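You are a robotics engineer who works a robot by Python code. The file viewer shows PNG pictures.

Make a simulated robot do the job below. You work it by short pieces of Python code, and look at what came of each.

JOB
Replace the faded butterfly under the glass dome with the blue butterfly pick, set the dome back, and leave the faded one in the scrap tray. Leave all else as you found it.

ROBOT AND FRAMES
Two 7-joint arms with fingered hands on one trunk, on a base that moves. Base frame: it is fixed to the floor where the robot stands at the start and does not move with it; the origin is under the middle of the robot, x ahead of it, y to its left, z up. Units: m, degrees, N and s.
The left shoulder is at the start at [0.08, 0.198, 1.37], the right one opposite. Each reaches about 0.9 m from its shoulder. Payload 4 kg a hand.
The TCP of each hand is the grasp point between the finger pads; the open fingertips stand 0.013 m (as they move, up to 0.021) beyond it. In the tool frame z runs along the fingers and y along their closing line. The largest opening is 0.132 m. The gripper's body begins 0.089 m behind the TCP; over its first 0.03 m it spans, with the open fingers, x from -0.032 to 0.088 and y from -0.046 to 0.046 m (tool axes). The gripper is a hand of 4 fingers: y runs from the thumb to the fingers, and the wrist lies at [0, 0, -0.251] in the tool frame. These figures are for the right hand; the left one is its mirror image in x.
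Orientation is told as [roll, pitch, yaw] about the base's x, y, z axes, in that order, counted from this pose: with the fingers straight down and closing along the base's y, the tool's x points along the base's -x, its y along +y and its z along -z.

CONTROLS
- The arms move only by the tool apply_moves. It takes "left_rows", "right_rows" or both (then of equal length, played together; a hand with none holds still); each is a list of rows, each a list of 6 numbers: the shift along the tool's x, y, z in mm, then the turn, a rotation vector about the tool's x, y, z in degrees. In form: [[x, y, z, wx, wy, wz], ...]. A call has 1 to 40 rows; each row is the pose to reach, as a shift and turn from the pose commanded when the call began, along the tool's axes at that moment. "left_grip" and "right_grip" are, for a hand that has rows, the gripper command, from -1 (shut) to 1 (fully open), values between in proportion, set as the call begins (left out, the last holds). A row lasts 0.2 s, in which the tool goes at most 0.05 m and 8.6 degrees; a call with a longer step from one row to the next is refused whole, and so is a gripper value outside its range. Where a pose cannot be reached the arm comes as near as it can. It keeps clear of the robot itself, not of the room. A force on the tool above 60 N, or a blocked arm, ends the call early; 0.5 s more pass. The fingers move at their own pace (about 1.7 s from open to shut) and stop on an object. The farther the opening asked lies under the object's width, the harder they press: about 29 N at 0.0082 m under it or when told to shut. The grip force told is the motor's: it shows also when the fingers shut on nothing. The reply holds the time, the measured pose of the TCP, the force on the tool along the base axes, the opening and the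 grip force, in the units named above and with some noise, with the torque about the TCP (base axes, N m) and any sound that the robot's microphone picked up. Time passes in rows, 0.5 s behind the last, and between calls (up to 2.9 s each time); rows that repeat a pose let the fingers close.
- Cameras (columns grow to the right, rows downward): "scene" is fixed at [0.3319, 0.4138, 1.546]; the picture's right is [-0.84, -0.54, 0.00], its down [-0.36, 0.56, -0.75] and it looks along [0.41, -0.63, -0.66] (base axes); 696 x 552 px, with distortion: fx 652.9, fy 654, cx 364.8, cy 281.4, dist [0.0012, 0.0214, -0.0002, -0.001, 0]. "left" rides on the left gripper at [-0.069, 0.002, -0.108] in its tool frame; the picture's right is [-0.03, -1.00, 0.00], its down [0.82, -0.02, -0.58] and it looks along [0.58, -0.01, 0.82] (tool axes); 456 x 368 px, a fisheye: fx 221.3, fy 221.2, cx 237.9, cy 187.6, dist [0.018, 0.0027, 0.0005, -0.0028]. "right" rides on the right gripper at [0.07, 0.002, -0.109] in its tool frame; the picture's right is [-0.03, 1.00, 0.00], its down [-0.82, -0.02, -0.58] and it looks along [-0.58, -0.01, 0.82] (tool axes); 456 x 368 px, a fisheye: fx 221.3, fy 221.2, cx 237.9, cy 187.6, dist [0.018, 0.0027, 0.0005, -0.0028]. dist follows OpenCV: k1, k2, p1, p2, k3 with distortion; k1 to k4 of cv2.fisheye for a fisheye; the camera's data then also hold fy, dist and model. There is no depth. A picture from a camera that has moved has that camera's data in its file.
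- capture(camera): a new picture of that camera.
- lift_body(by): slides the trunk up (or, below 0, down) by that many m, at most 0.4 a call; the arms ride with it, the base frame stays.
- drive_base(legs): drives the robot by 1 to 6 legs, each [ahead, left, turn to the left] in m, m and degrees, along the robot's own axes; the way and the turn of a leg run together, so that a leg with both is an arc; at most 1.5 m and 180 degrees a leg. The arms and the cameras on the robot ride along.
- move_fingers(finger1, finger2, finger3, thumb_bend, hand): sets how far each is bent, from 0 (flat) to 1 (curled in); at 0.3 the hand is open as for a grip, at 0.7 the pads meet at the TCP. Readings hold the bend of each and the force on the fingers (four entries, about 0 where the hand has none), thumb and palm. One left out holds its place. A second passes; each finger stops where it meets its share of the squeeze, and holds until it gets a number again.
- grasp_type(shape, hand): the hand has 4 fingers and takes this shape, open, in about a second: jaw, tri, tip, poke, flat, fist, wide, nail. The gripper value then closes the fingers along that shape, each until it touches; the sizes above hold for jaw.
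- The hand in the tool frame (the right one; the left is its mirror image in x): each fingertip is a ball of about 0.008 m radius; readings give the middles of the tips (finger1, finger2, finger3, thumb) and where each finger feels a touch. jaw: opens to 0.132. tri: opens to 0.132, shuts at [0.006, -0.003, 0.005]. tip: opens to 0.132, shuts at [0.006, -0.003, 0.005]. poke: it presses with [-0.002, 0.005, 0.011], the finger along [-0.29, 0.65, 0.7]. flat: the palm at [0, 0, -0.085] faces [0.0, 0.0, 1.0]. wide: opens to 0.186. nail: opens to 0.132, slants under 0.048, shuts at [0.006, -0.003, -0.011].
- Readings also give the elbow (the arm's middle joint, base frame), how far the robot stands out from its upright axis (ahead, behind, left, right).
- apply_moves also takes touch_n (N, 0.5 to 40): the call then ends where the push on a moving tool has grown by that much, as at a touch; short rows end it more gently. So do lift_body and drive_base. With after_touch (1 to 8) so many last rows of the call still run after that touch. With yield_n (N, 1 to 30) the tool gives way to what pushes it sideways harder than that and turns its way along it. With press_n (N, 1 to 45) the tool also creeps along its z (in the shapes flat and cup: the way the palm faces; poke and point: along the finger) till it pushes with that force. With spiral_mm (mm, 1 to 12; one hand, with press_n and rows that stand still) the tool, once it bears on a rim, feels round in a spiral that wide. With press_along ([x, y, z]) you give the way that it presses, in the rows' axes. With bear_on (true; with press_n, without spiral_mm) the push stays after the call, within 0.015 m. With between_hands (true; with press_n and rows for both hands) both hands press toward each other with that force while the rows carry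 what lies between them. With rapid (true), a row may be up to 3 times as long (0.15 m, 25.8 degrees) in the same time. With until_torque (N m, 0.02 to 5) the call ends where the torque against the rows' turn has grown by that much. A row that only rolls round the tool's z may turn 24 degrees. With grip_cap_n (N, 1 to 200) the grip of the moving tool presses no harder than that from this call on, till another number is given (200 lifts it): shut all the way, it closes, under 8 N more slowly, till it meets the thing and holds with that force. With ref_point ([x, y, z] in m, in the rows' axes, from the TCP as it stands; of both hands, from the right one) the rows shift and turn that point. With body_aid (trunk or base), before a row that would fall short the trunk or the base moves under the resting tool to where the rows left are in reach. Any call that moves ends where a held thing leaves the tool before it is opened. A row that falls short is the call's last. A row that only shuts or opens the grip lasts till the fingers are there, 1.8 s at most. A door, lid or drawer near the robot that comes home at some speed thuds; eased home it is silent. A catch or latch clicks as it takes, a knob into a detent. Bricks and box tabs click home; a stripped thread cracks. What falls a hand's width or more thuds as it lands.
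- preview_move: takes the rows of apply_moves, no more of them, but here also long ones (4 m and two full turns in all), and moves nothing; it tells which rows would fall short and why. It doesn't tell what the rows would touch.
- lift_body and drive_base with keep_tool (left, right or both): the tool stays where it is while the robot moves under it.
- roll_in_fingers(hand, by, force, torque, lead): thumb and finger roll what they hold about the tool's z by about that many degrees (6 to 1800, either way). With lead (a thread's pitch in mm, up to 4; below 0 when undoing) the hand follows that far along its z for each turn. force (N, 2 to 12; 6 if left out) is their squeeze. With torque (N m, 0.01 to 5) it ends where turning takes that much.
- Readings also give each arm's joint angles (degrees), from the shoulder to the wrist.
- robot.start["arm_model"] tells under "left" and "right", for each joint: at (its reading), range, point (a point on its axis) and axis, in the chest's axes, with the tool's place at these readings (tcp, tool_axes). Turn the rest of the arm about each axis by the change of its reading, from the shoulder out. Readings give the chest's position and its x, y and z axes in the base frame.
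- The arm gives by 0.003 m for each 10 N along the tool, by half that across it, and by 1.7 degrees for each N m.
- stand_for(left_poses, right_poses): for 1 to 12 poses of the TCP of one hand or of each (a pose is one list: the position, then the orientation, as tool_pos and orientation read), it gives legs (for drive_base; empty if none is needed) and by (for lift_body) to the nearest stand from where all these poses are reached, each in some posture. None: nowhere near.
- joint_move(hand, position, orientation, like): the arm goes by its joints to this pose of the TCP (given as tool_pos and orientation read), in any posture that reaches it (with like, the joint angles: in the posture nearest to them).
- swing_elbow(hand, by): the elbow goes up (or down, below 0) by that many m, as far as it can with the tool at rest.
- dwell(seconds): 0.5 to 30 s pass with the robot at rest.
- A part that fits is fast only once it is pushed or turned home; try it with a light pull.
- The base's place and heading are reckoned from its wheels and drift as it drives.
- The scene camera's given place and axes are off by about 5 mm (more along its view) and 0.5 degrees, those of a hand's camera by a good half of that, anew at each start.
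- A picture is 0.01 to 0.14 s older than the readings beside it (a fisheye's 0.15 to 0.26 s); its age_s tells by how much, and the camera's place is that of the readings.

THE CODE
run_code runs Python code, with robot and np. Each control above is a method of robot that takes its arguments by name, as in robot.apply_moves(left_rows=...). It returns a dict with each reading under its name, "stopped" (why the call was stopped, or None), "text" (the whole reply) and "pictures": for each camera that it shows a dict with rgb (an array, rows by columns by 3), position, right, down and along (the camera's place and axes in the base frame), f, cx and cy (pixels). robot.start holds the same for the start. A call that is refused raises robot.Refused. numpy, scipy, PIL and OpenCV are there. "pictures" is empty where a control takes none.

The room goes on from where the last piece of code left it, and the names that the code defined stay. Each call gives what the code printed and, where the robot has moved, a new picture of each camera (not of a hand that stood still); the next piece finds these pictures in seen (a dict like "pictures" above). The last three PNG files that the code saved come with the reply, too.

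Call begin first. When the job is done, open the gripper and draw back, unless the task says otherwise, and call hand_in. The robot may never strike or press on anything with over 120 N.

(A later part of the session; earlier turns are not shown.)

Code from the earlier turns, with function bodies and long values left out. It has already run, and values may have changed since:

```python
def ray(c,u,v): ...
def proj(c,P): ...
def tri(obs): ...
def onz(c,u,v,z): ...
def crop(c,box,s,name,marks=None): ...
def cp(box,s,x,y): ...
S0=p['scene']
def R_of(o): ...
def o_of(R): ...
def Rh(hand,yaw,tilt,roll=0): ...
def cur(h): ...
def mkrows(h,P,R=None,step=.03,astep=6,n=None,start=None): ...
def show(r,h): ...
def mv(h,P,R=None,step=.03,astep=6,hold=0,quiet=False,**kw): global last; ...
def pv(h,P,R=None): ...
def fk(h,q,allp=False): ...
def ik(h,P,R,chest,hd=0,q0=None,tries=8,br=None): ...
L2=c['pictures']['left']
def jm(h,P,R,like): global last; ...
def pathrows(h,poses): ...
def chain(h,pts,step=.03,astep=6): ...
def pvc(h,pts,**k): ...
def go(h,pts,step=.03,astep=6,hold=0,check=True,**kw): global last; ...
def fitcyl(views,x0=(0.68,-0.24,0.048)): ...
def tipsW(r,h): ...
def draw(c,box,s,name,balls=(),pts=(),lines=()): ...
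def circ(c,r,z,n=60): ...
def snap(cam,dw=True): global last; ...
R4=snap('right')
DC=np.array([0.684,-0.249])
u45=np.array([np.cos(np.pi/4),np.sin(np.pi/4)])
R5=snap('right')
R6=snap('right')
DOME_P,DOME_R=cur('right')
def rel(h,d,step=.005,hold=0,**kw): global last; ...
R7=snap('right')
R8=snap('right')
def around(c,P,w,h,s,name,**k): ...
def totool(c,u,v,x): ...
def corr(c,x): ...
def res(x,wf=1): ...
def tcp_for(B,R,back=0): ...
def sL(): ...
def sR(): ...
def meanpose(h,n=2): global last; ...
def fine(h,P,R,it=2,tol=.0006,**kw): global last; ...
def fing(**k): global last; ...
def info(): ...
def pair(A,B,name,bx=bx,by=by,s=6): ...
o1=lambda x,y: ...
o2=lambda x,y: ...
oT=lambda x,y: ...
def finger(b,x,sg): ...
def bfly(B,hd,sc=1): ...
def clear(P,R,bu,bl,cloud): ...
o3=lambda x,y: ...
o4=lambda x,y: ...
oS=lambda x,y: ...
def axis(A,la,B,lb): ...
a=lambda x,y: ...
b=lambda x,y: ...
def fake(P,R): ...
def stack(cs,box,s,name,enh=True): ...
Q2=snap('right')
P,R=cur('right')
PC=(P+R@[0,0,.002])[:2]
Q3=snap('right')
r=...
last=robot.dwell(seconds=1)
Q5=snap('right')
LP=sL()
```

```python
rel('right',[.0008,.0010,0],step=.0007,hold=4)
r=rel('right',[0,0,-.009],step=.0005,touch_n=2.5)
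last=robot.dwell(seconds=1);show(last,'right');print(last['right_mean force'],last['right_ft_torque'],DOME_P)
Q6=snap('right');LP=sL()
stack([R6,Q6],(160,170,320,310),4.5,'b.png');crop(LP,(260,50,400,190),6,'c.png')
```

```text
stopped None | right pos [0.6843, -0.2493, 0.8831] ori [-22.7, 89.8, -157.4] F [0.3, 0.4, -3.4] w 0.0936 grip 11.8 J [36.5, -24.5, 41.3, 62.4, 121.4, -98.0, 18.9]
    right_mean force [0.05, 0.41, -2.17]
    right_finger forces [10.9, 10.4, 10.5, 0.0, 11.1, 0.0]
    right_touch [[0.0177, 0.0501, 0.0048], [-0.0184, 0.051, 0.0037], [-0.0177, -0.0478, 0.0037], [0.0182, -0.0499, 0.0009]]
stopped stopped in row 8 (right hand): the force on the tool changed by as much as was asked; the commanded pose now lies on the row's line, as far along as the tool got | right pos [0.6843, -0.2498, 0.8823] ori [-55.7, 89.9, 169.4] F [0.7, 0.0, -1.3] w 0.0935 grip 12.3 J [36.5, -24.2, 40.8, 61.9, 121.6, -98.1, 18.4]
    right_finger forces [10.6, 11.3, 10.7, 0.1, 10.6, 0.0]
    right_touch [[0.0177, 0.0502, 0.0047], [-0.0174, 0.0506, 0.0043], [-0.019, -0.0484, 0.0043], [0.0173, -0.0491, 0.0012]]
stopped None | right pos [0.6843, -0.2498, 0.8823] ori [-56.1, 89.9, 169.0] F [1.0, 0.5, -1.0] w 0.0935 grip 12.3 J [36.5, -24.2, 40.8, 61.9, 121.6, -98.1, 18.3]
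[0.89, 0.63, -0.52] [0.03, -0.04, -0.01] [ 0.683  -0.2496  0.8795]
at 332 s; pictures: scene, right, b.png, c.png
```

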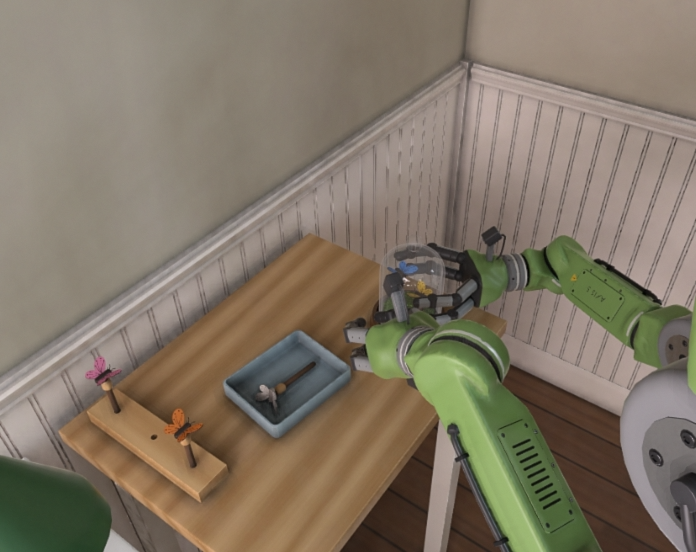

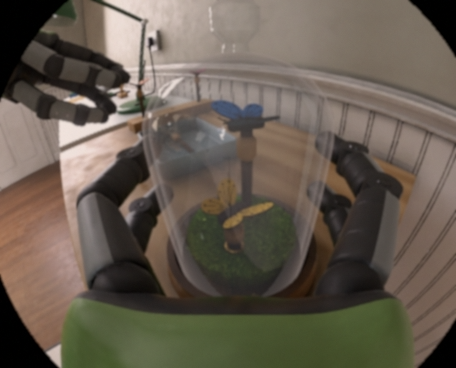

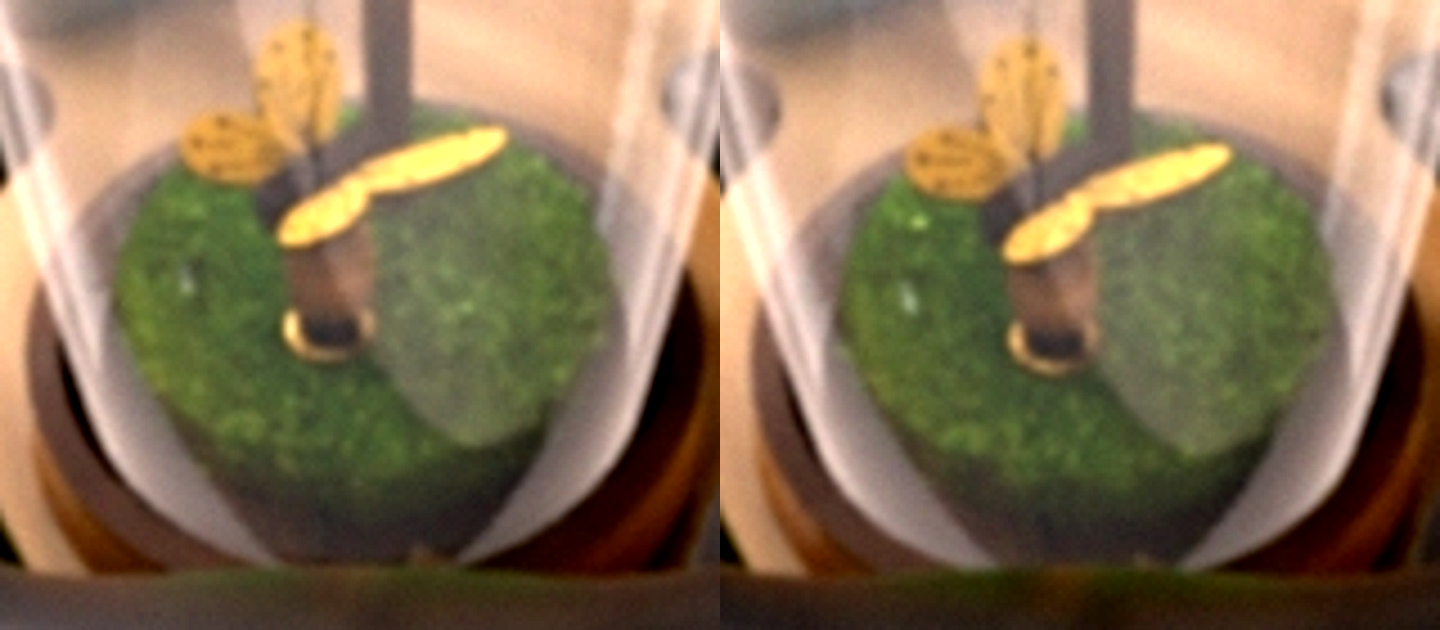

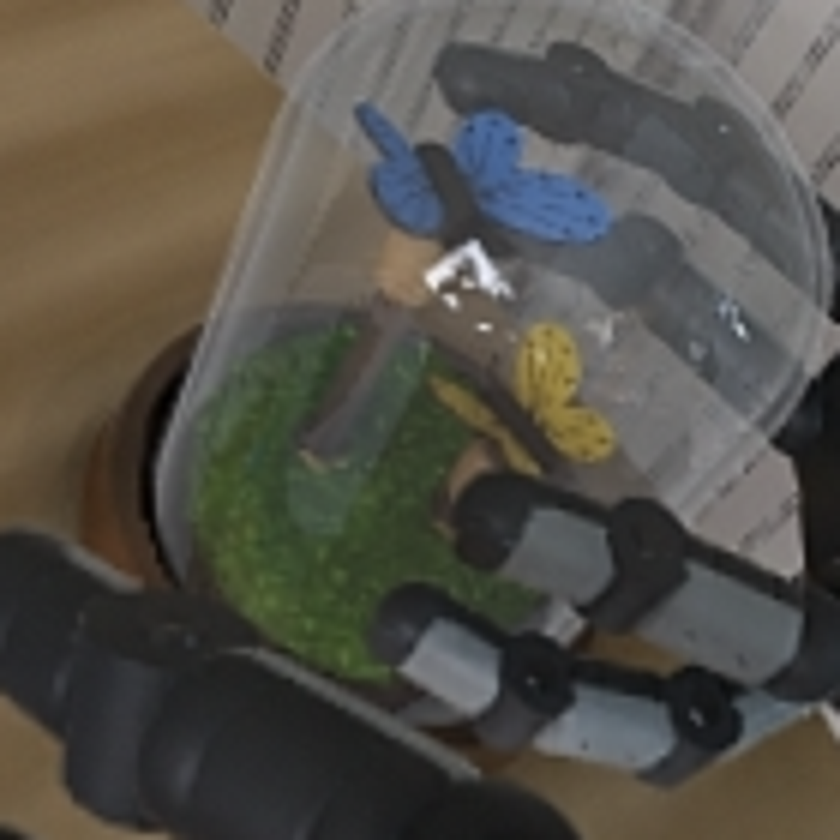

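```python
r=rel('right',[.0002,.0002,-.0004],hold=4)
r=robot.apply_moves(right_rows=[[0]*6]*6,right_grip=1);last=r;show(r,'right');print([l for l in r['text'].split('\n') if 'sound' in l or 'hear' in l])
Q7=snap('right');LP=sL()
stack([R5,Q7],(130,0,350,310),3.2,'b.png');crop(LP,(260,50,400,190),6,'c.png')
```

```text
stopped None | right pos [0.6845, -0.2496, 0.8824] ori [-50.3, 89.9, 174.8] F [-0.7, -0.3, -1.6] w 0.0935 grip 12.2 J [36.4, -24.2, 40.8, 61.9, 121.6, -98.0, 18.3]
    right_mean force [-0.41, -0.32, -0.84]
    right_finger forces [10.4, 11.0, 10.5, 0.0, 10.7, 0.0]
    right_touch [[0.0182, 0.0497, 0.0038], [-0.018, 0.05, 0.0038], [-0.0187, -0.0476, 0.0044], [0.0183, -0.049, 0.0009]]
stopped None | right pos [0.6846, -0.2494, 0.8825] ori [-18.1, 89.8, -152.9] F [-0.8, 0.1, -0.1] w 0.1305 grip 0.1 J [36.4, -24.2, 40.8, 61.9, 121.5, -97.9, 18.3]
[]
at 337 s; pictures: scene, right, b.png, c.png
```

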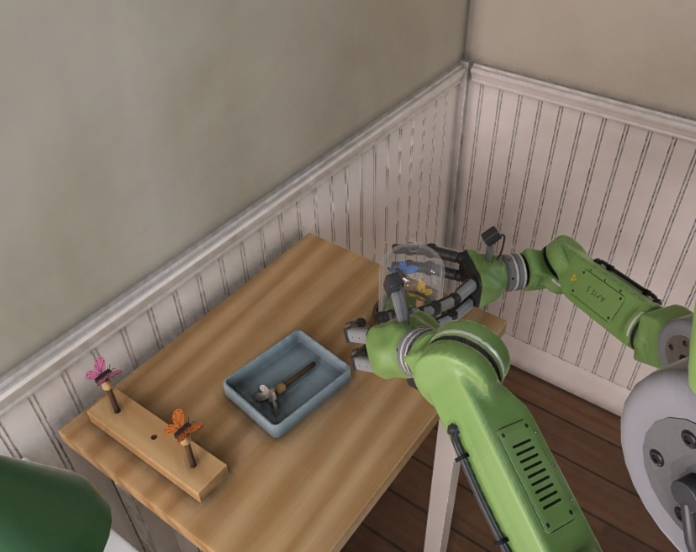

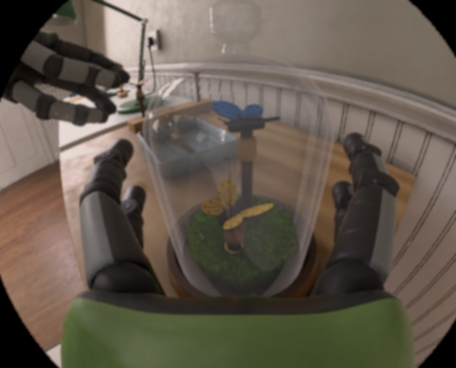

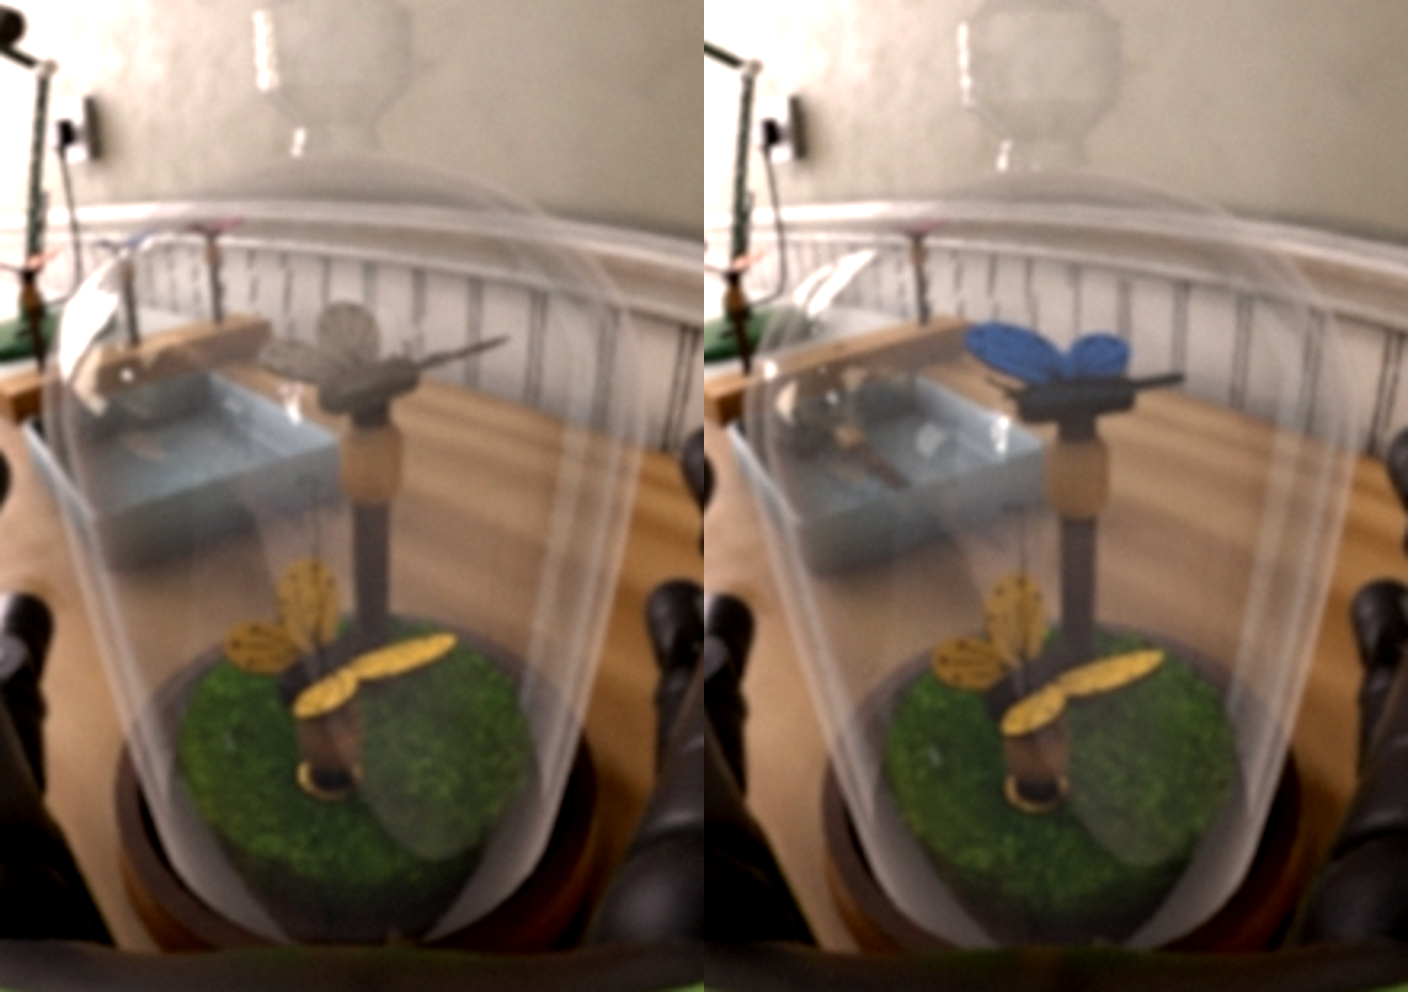

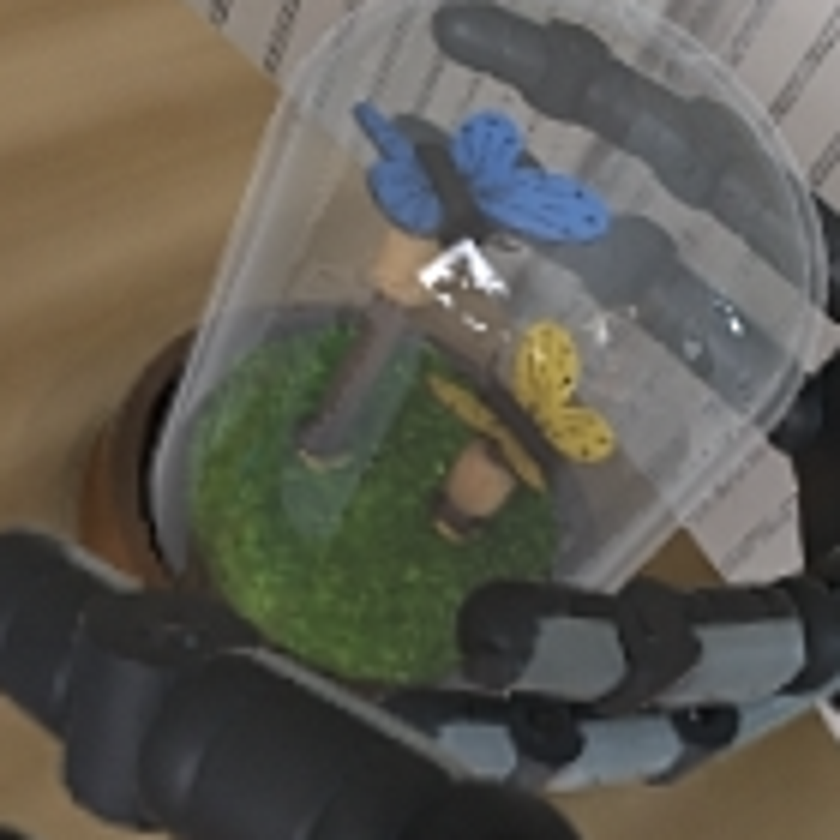

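```python
go('right',[(cur('right')[0]-0.05*np.r_[u45,0]+[0,0,.005],None),(R4['tp'],R4['tR'])],step=.008,touch_n=4)
Q8=snap('right');stack([R4,Q8],(165,15,315,255),4.5,'a.png')
go('left',[([0.63,-0.07,1.02],Rh('left',-22,25))],step=.02,astep=4)
go('left',[([0.58,-0.13,1.02],Rh('left',-20,20))],step=.02,astep=4,grip=1,hold=5)
LE=sL();stack([L2,LE],(230,100,340,230),6.5,'b.png',enh=False)
```

```text
every row is in reach
stopped None | right pos [0.6231, -0.3098, 0.8889] ori [-19.0, 89.8, -153.9] F [-0.3, -0.2, 0.5] w 0.1305 grip 0.0 J [52.4, -26.1, 43.2, 62.3, 129.5, -120.2, 30.4]
every row is in reach
stopped None | left pos [0.6306, -0.0695, 1.0212] ori [0.0, -65.3, -22.2] F [-0.5, 0.2, 0.9] w 0.0127 grip 0.1 J [-39.6, -37.2, 38.2, 124.0, 141.8, 72.9, -94.1]
every row is in reach
stopped None | left pos [0.5789, -0.1293, 1.0224] ori [-0.1, -69.6, -19.6] F [-0.2, 0.4, -0.7] w 0.13 grip 0.1 J [-64.1, -34.7, 35.7, 121.0, 112.1, 79.5, -72.6]
at 346 s; pictures: scene, right, left, a.png, b.png
```

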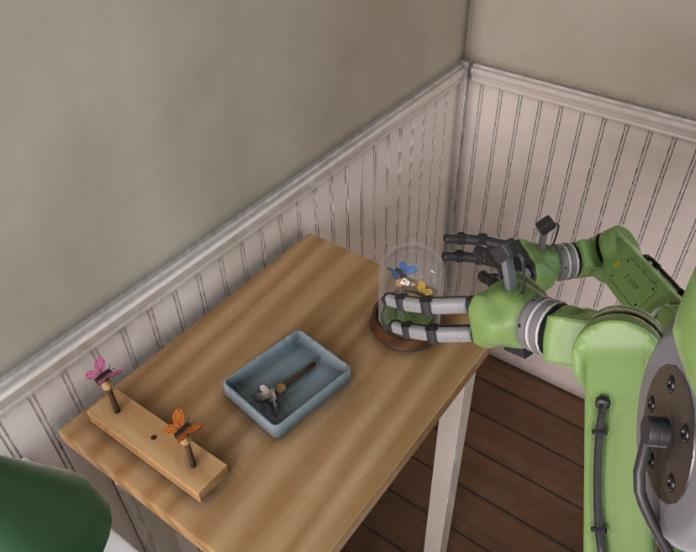

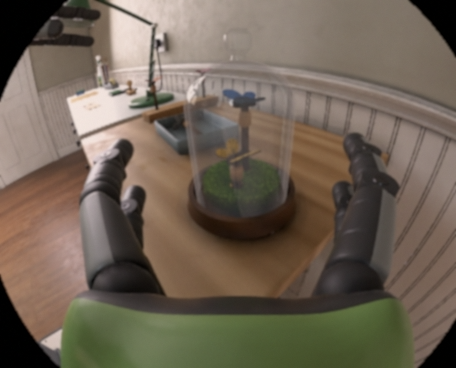

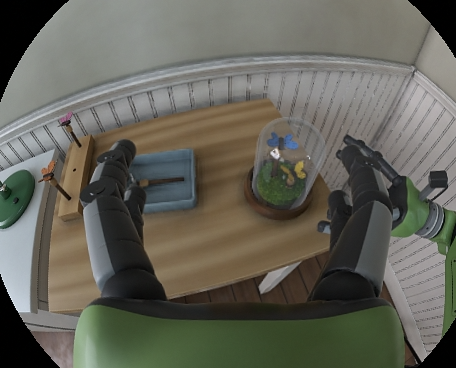

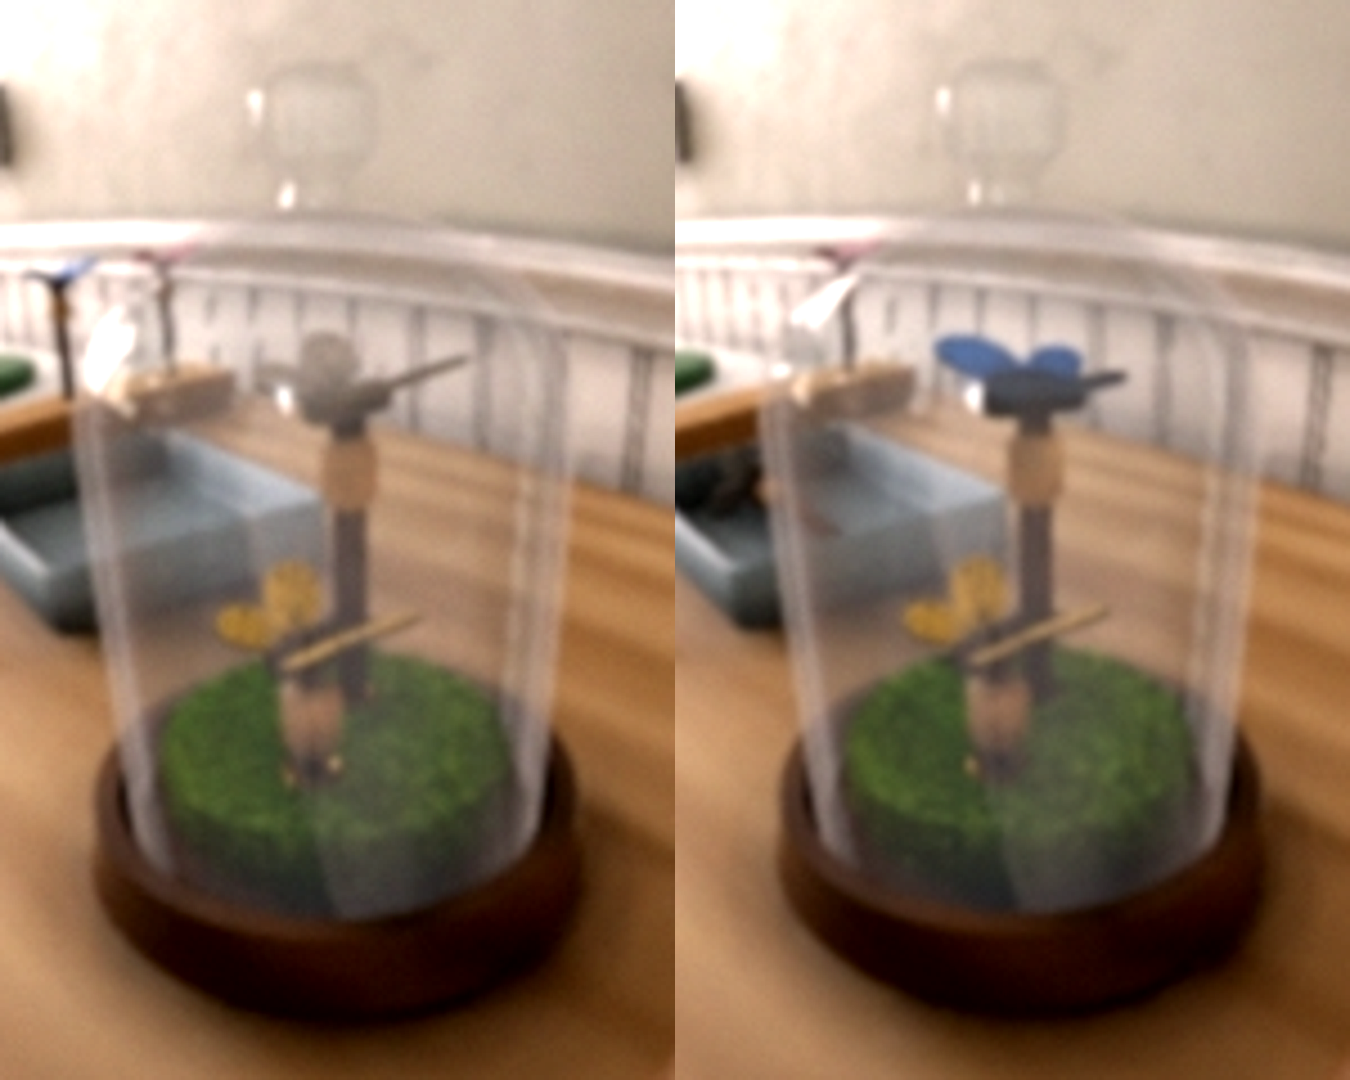

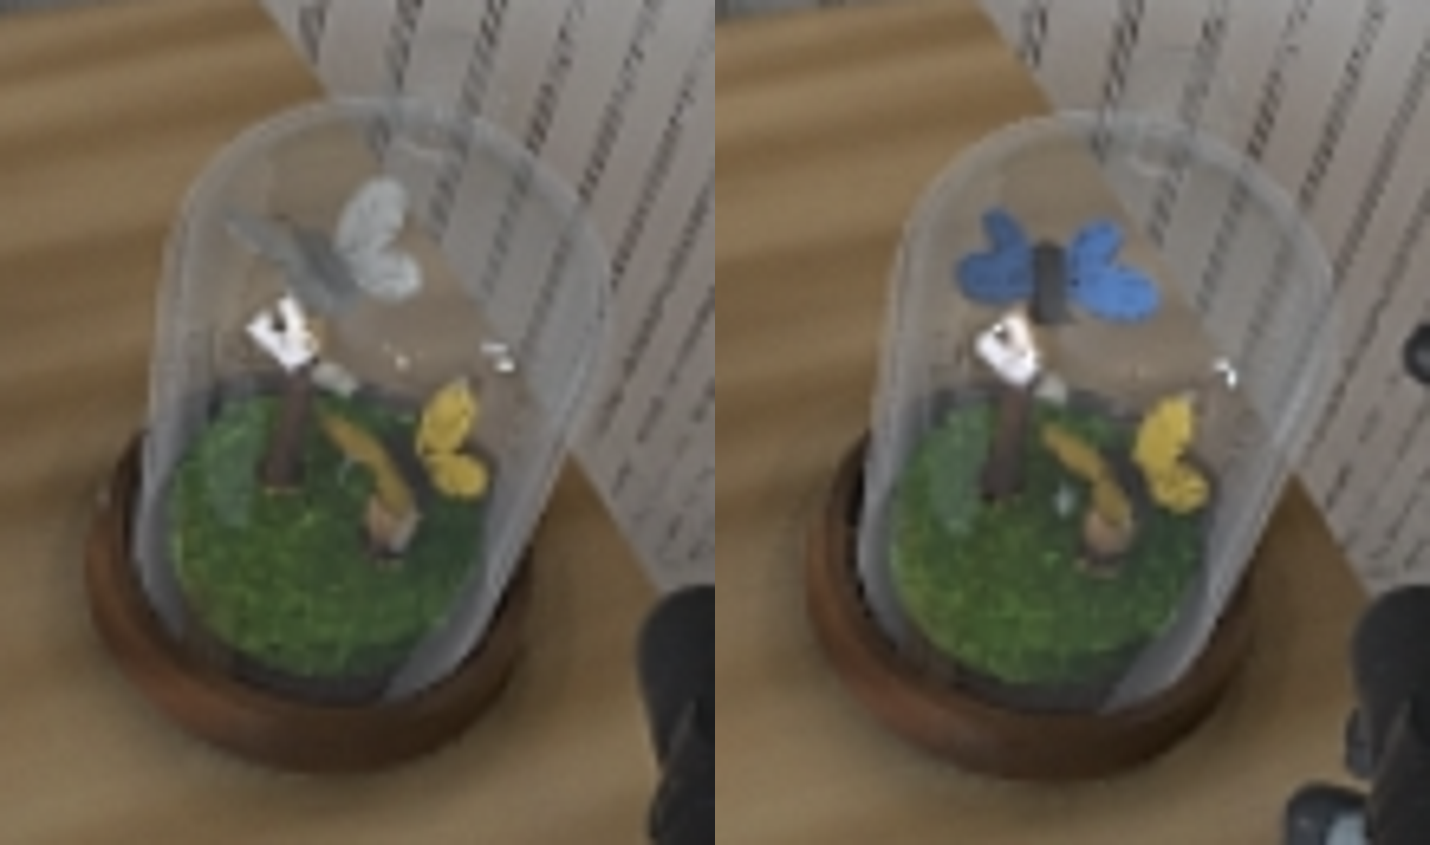

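```python
go('left',[([0.60,-0.02,1.08],Rh('left',-8,20))],step=.02,astep=4)
go('right',[([0.61,-0.322,0.95],None),([0.61,-0.322,1.06],None)],step=.015)
r=robot.drive_base(legs=[[-0.11,0.04,0]]);last=r;show(r,'left');show(r,'right')
last=robot.dwell(seconds=3)
SE=robot.capture(camera='scene')['pictures']['scene']
stack([S0,SE],(355,225,465,360),6,'a.png',enh=False);stack([S0,SE],(60,315,360,515),2.4,'b.png',enh=False)
```

```text
every row is in reach
stopped None | left pos [0.6007, -0.0182, 1.0749] ori [0.4, -70.0, -8.5] F [0.3, 0.1, 0.0] w 0.1299 grip 0.1 J [-51.3, -43.6, 41.8, 132.0, 112.6, 85.9, -81.9]
every row is in reach
stopped None | right pos [0.6098, -0.3214, 1.0606] ori [-118.5, 89.9, 106.6] F [0.1, 0.4, -0.6] w 0.1305 grip 0.0 J [55.8, -36.7, 61.8, 80.8, 136.9, -125.0, 60.2]
stopped None | left pos [0.4878, 0.0197, 1.0775] ori [0.4, -70.1, -8.6] F [-0.5, 0.9, -0.1] w 0.1299 grip 0.1 J [-51.5, -43.5, 42.0, 131.9, 112.5, 86.1, -82.0]
stopped None | right pos [0.4972, -0.2822, 1.061] ori [-164.1, 89.8, 60.9] F [0.3, -0.3, -0.1] w 0.1305 grip 0.1 J [55.8, -36.7, 61.8, 80.8, 137.0, -124.9, 60.0]
at 356 s; pictures: scene, right, left, a.png, b.png
```

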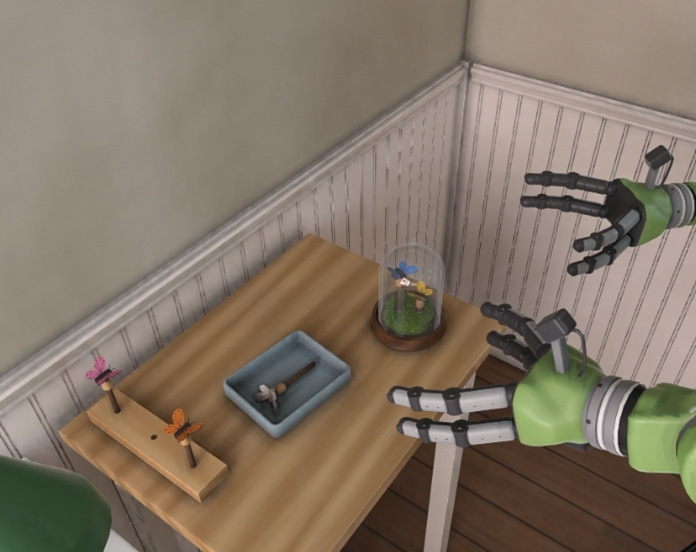

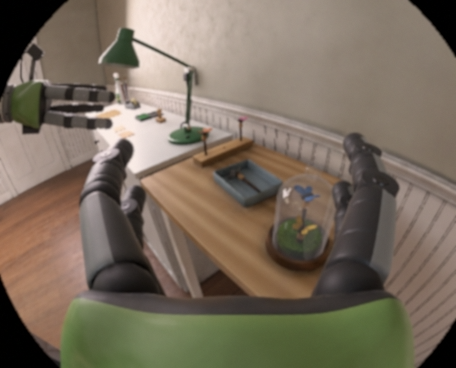

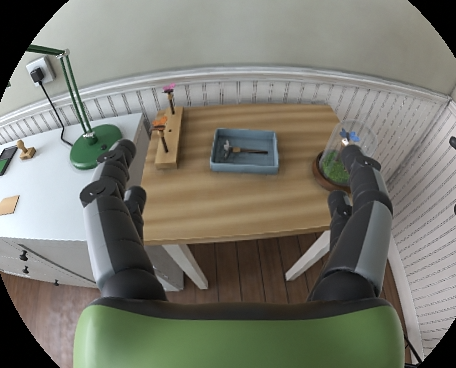

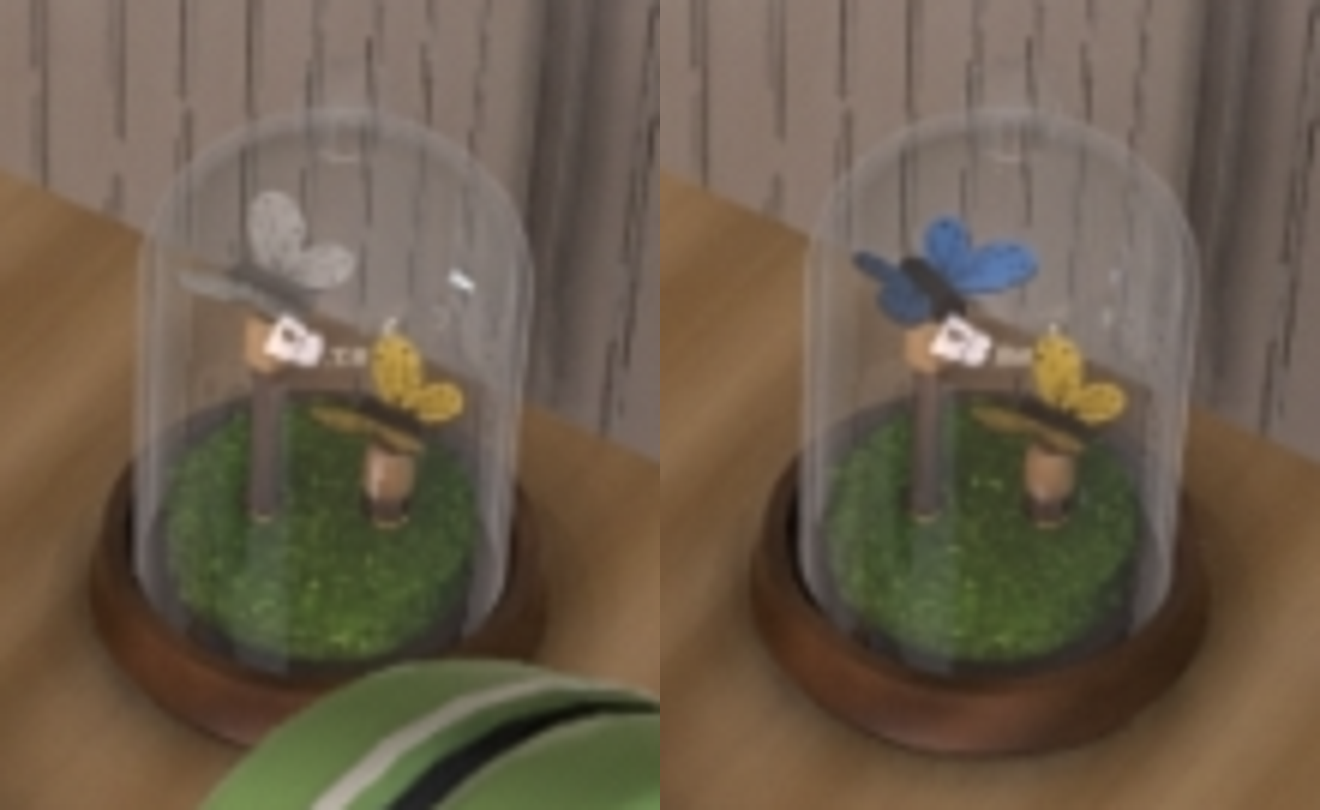

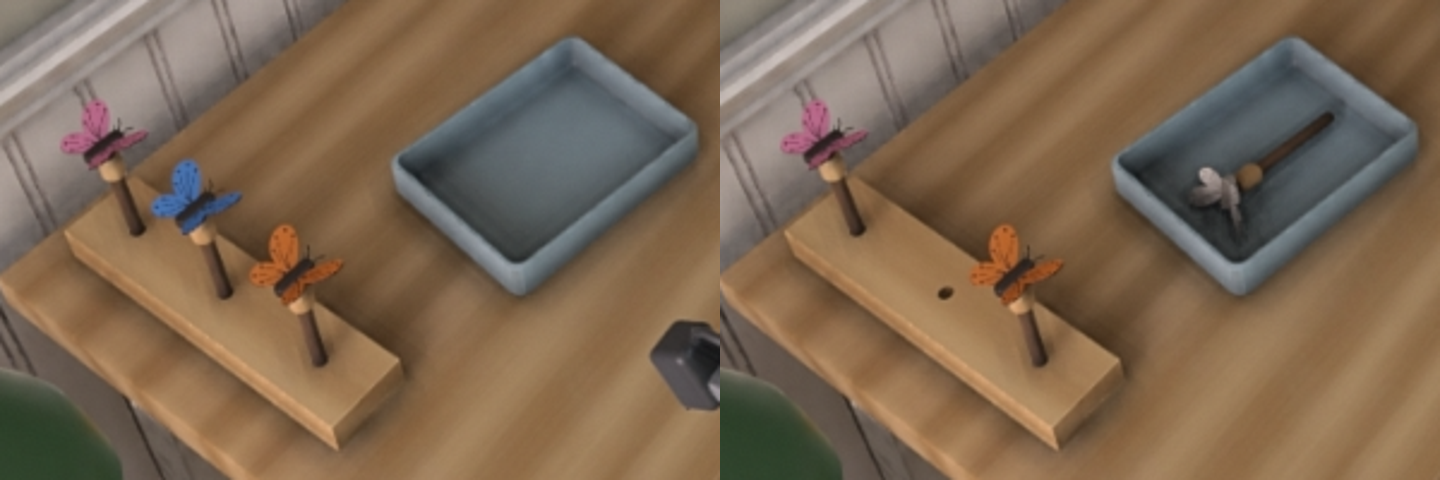

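Request:
hand_in()

```text
Handed in.
```

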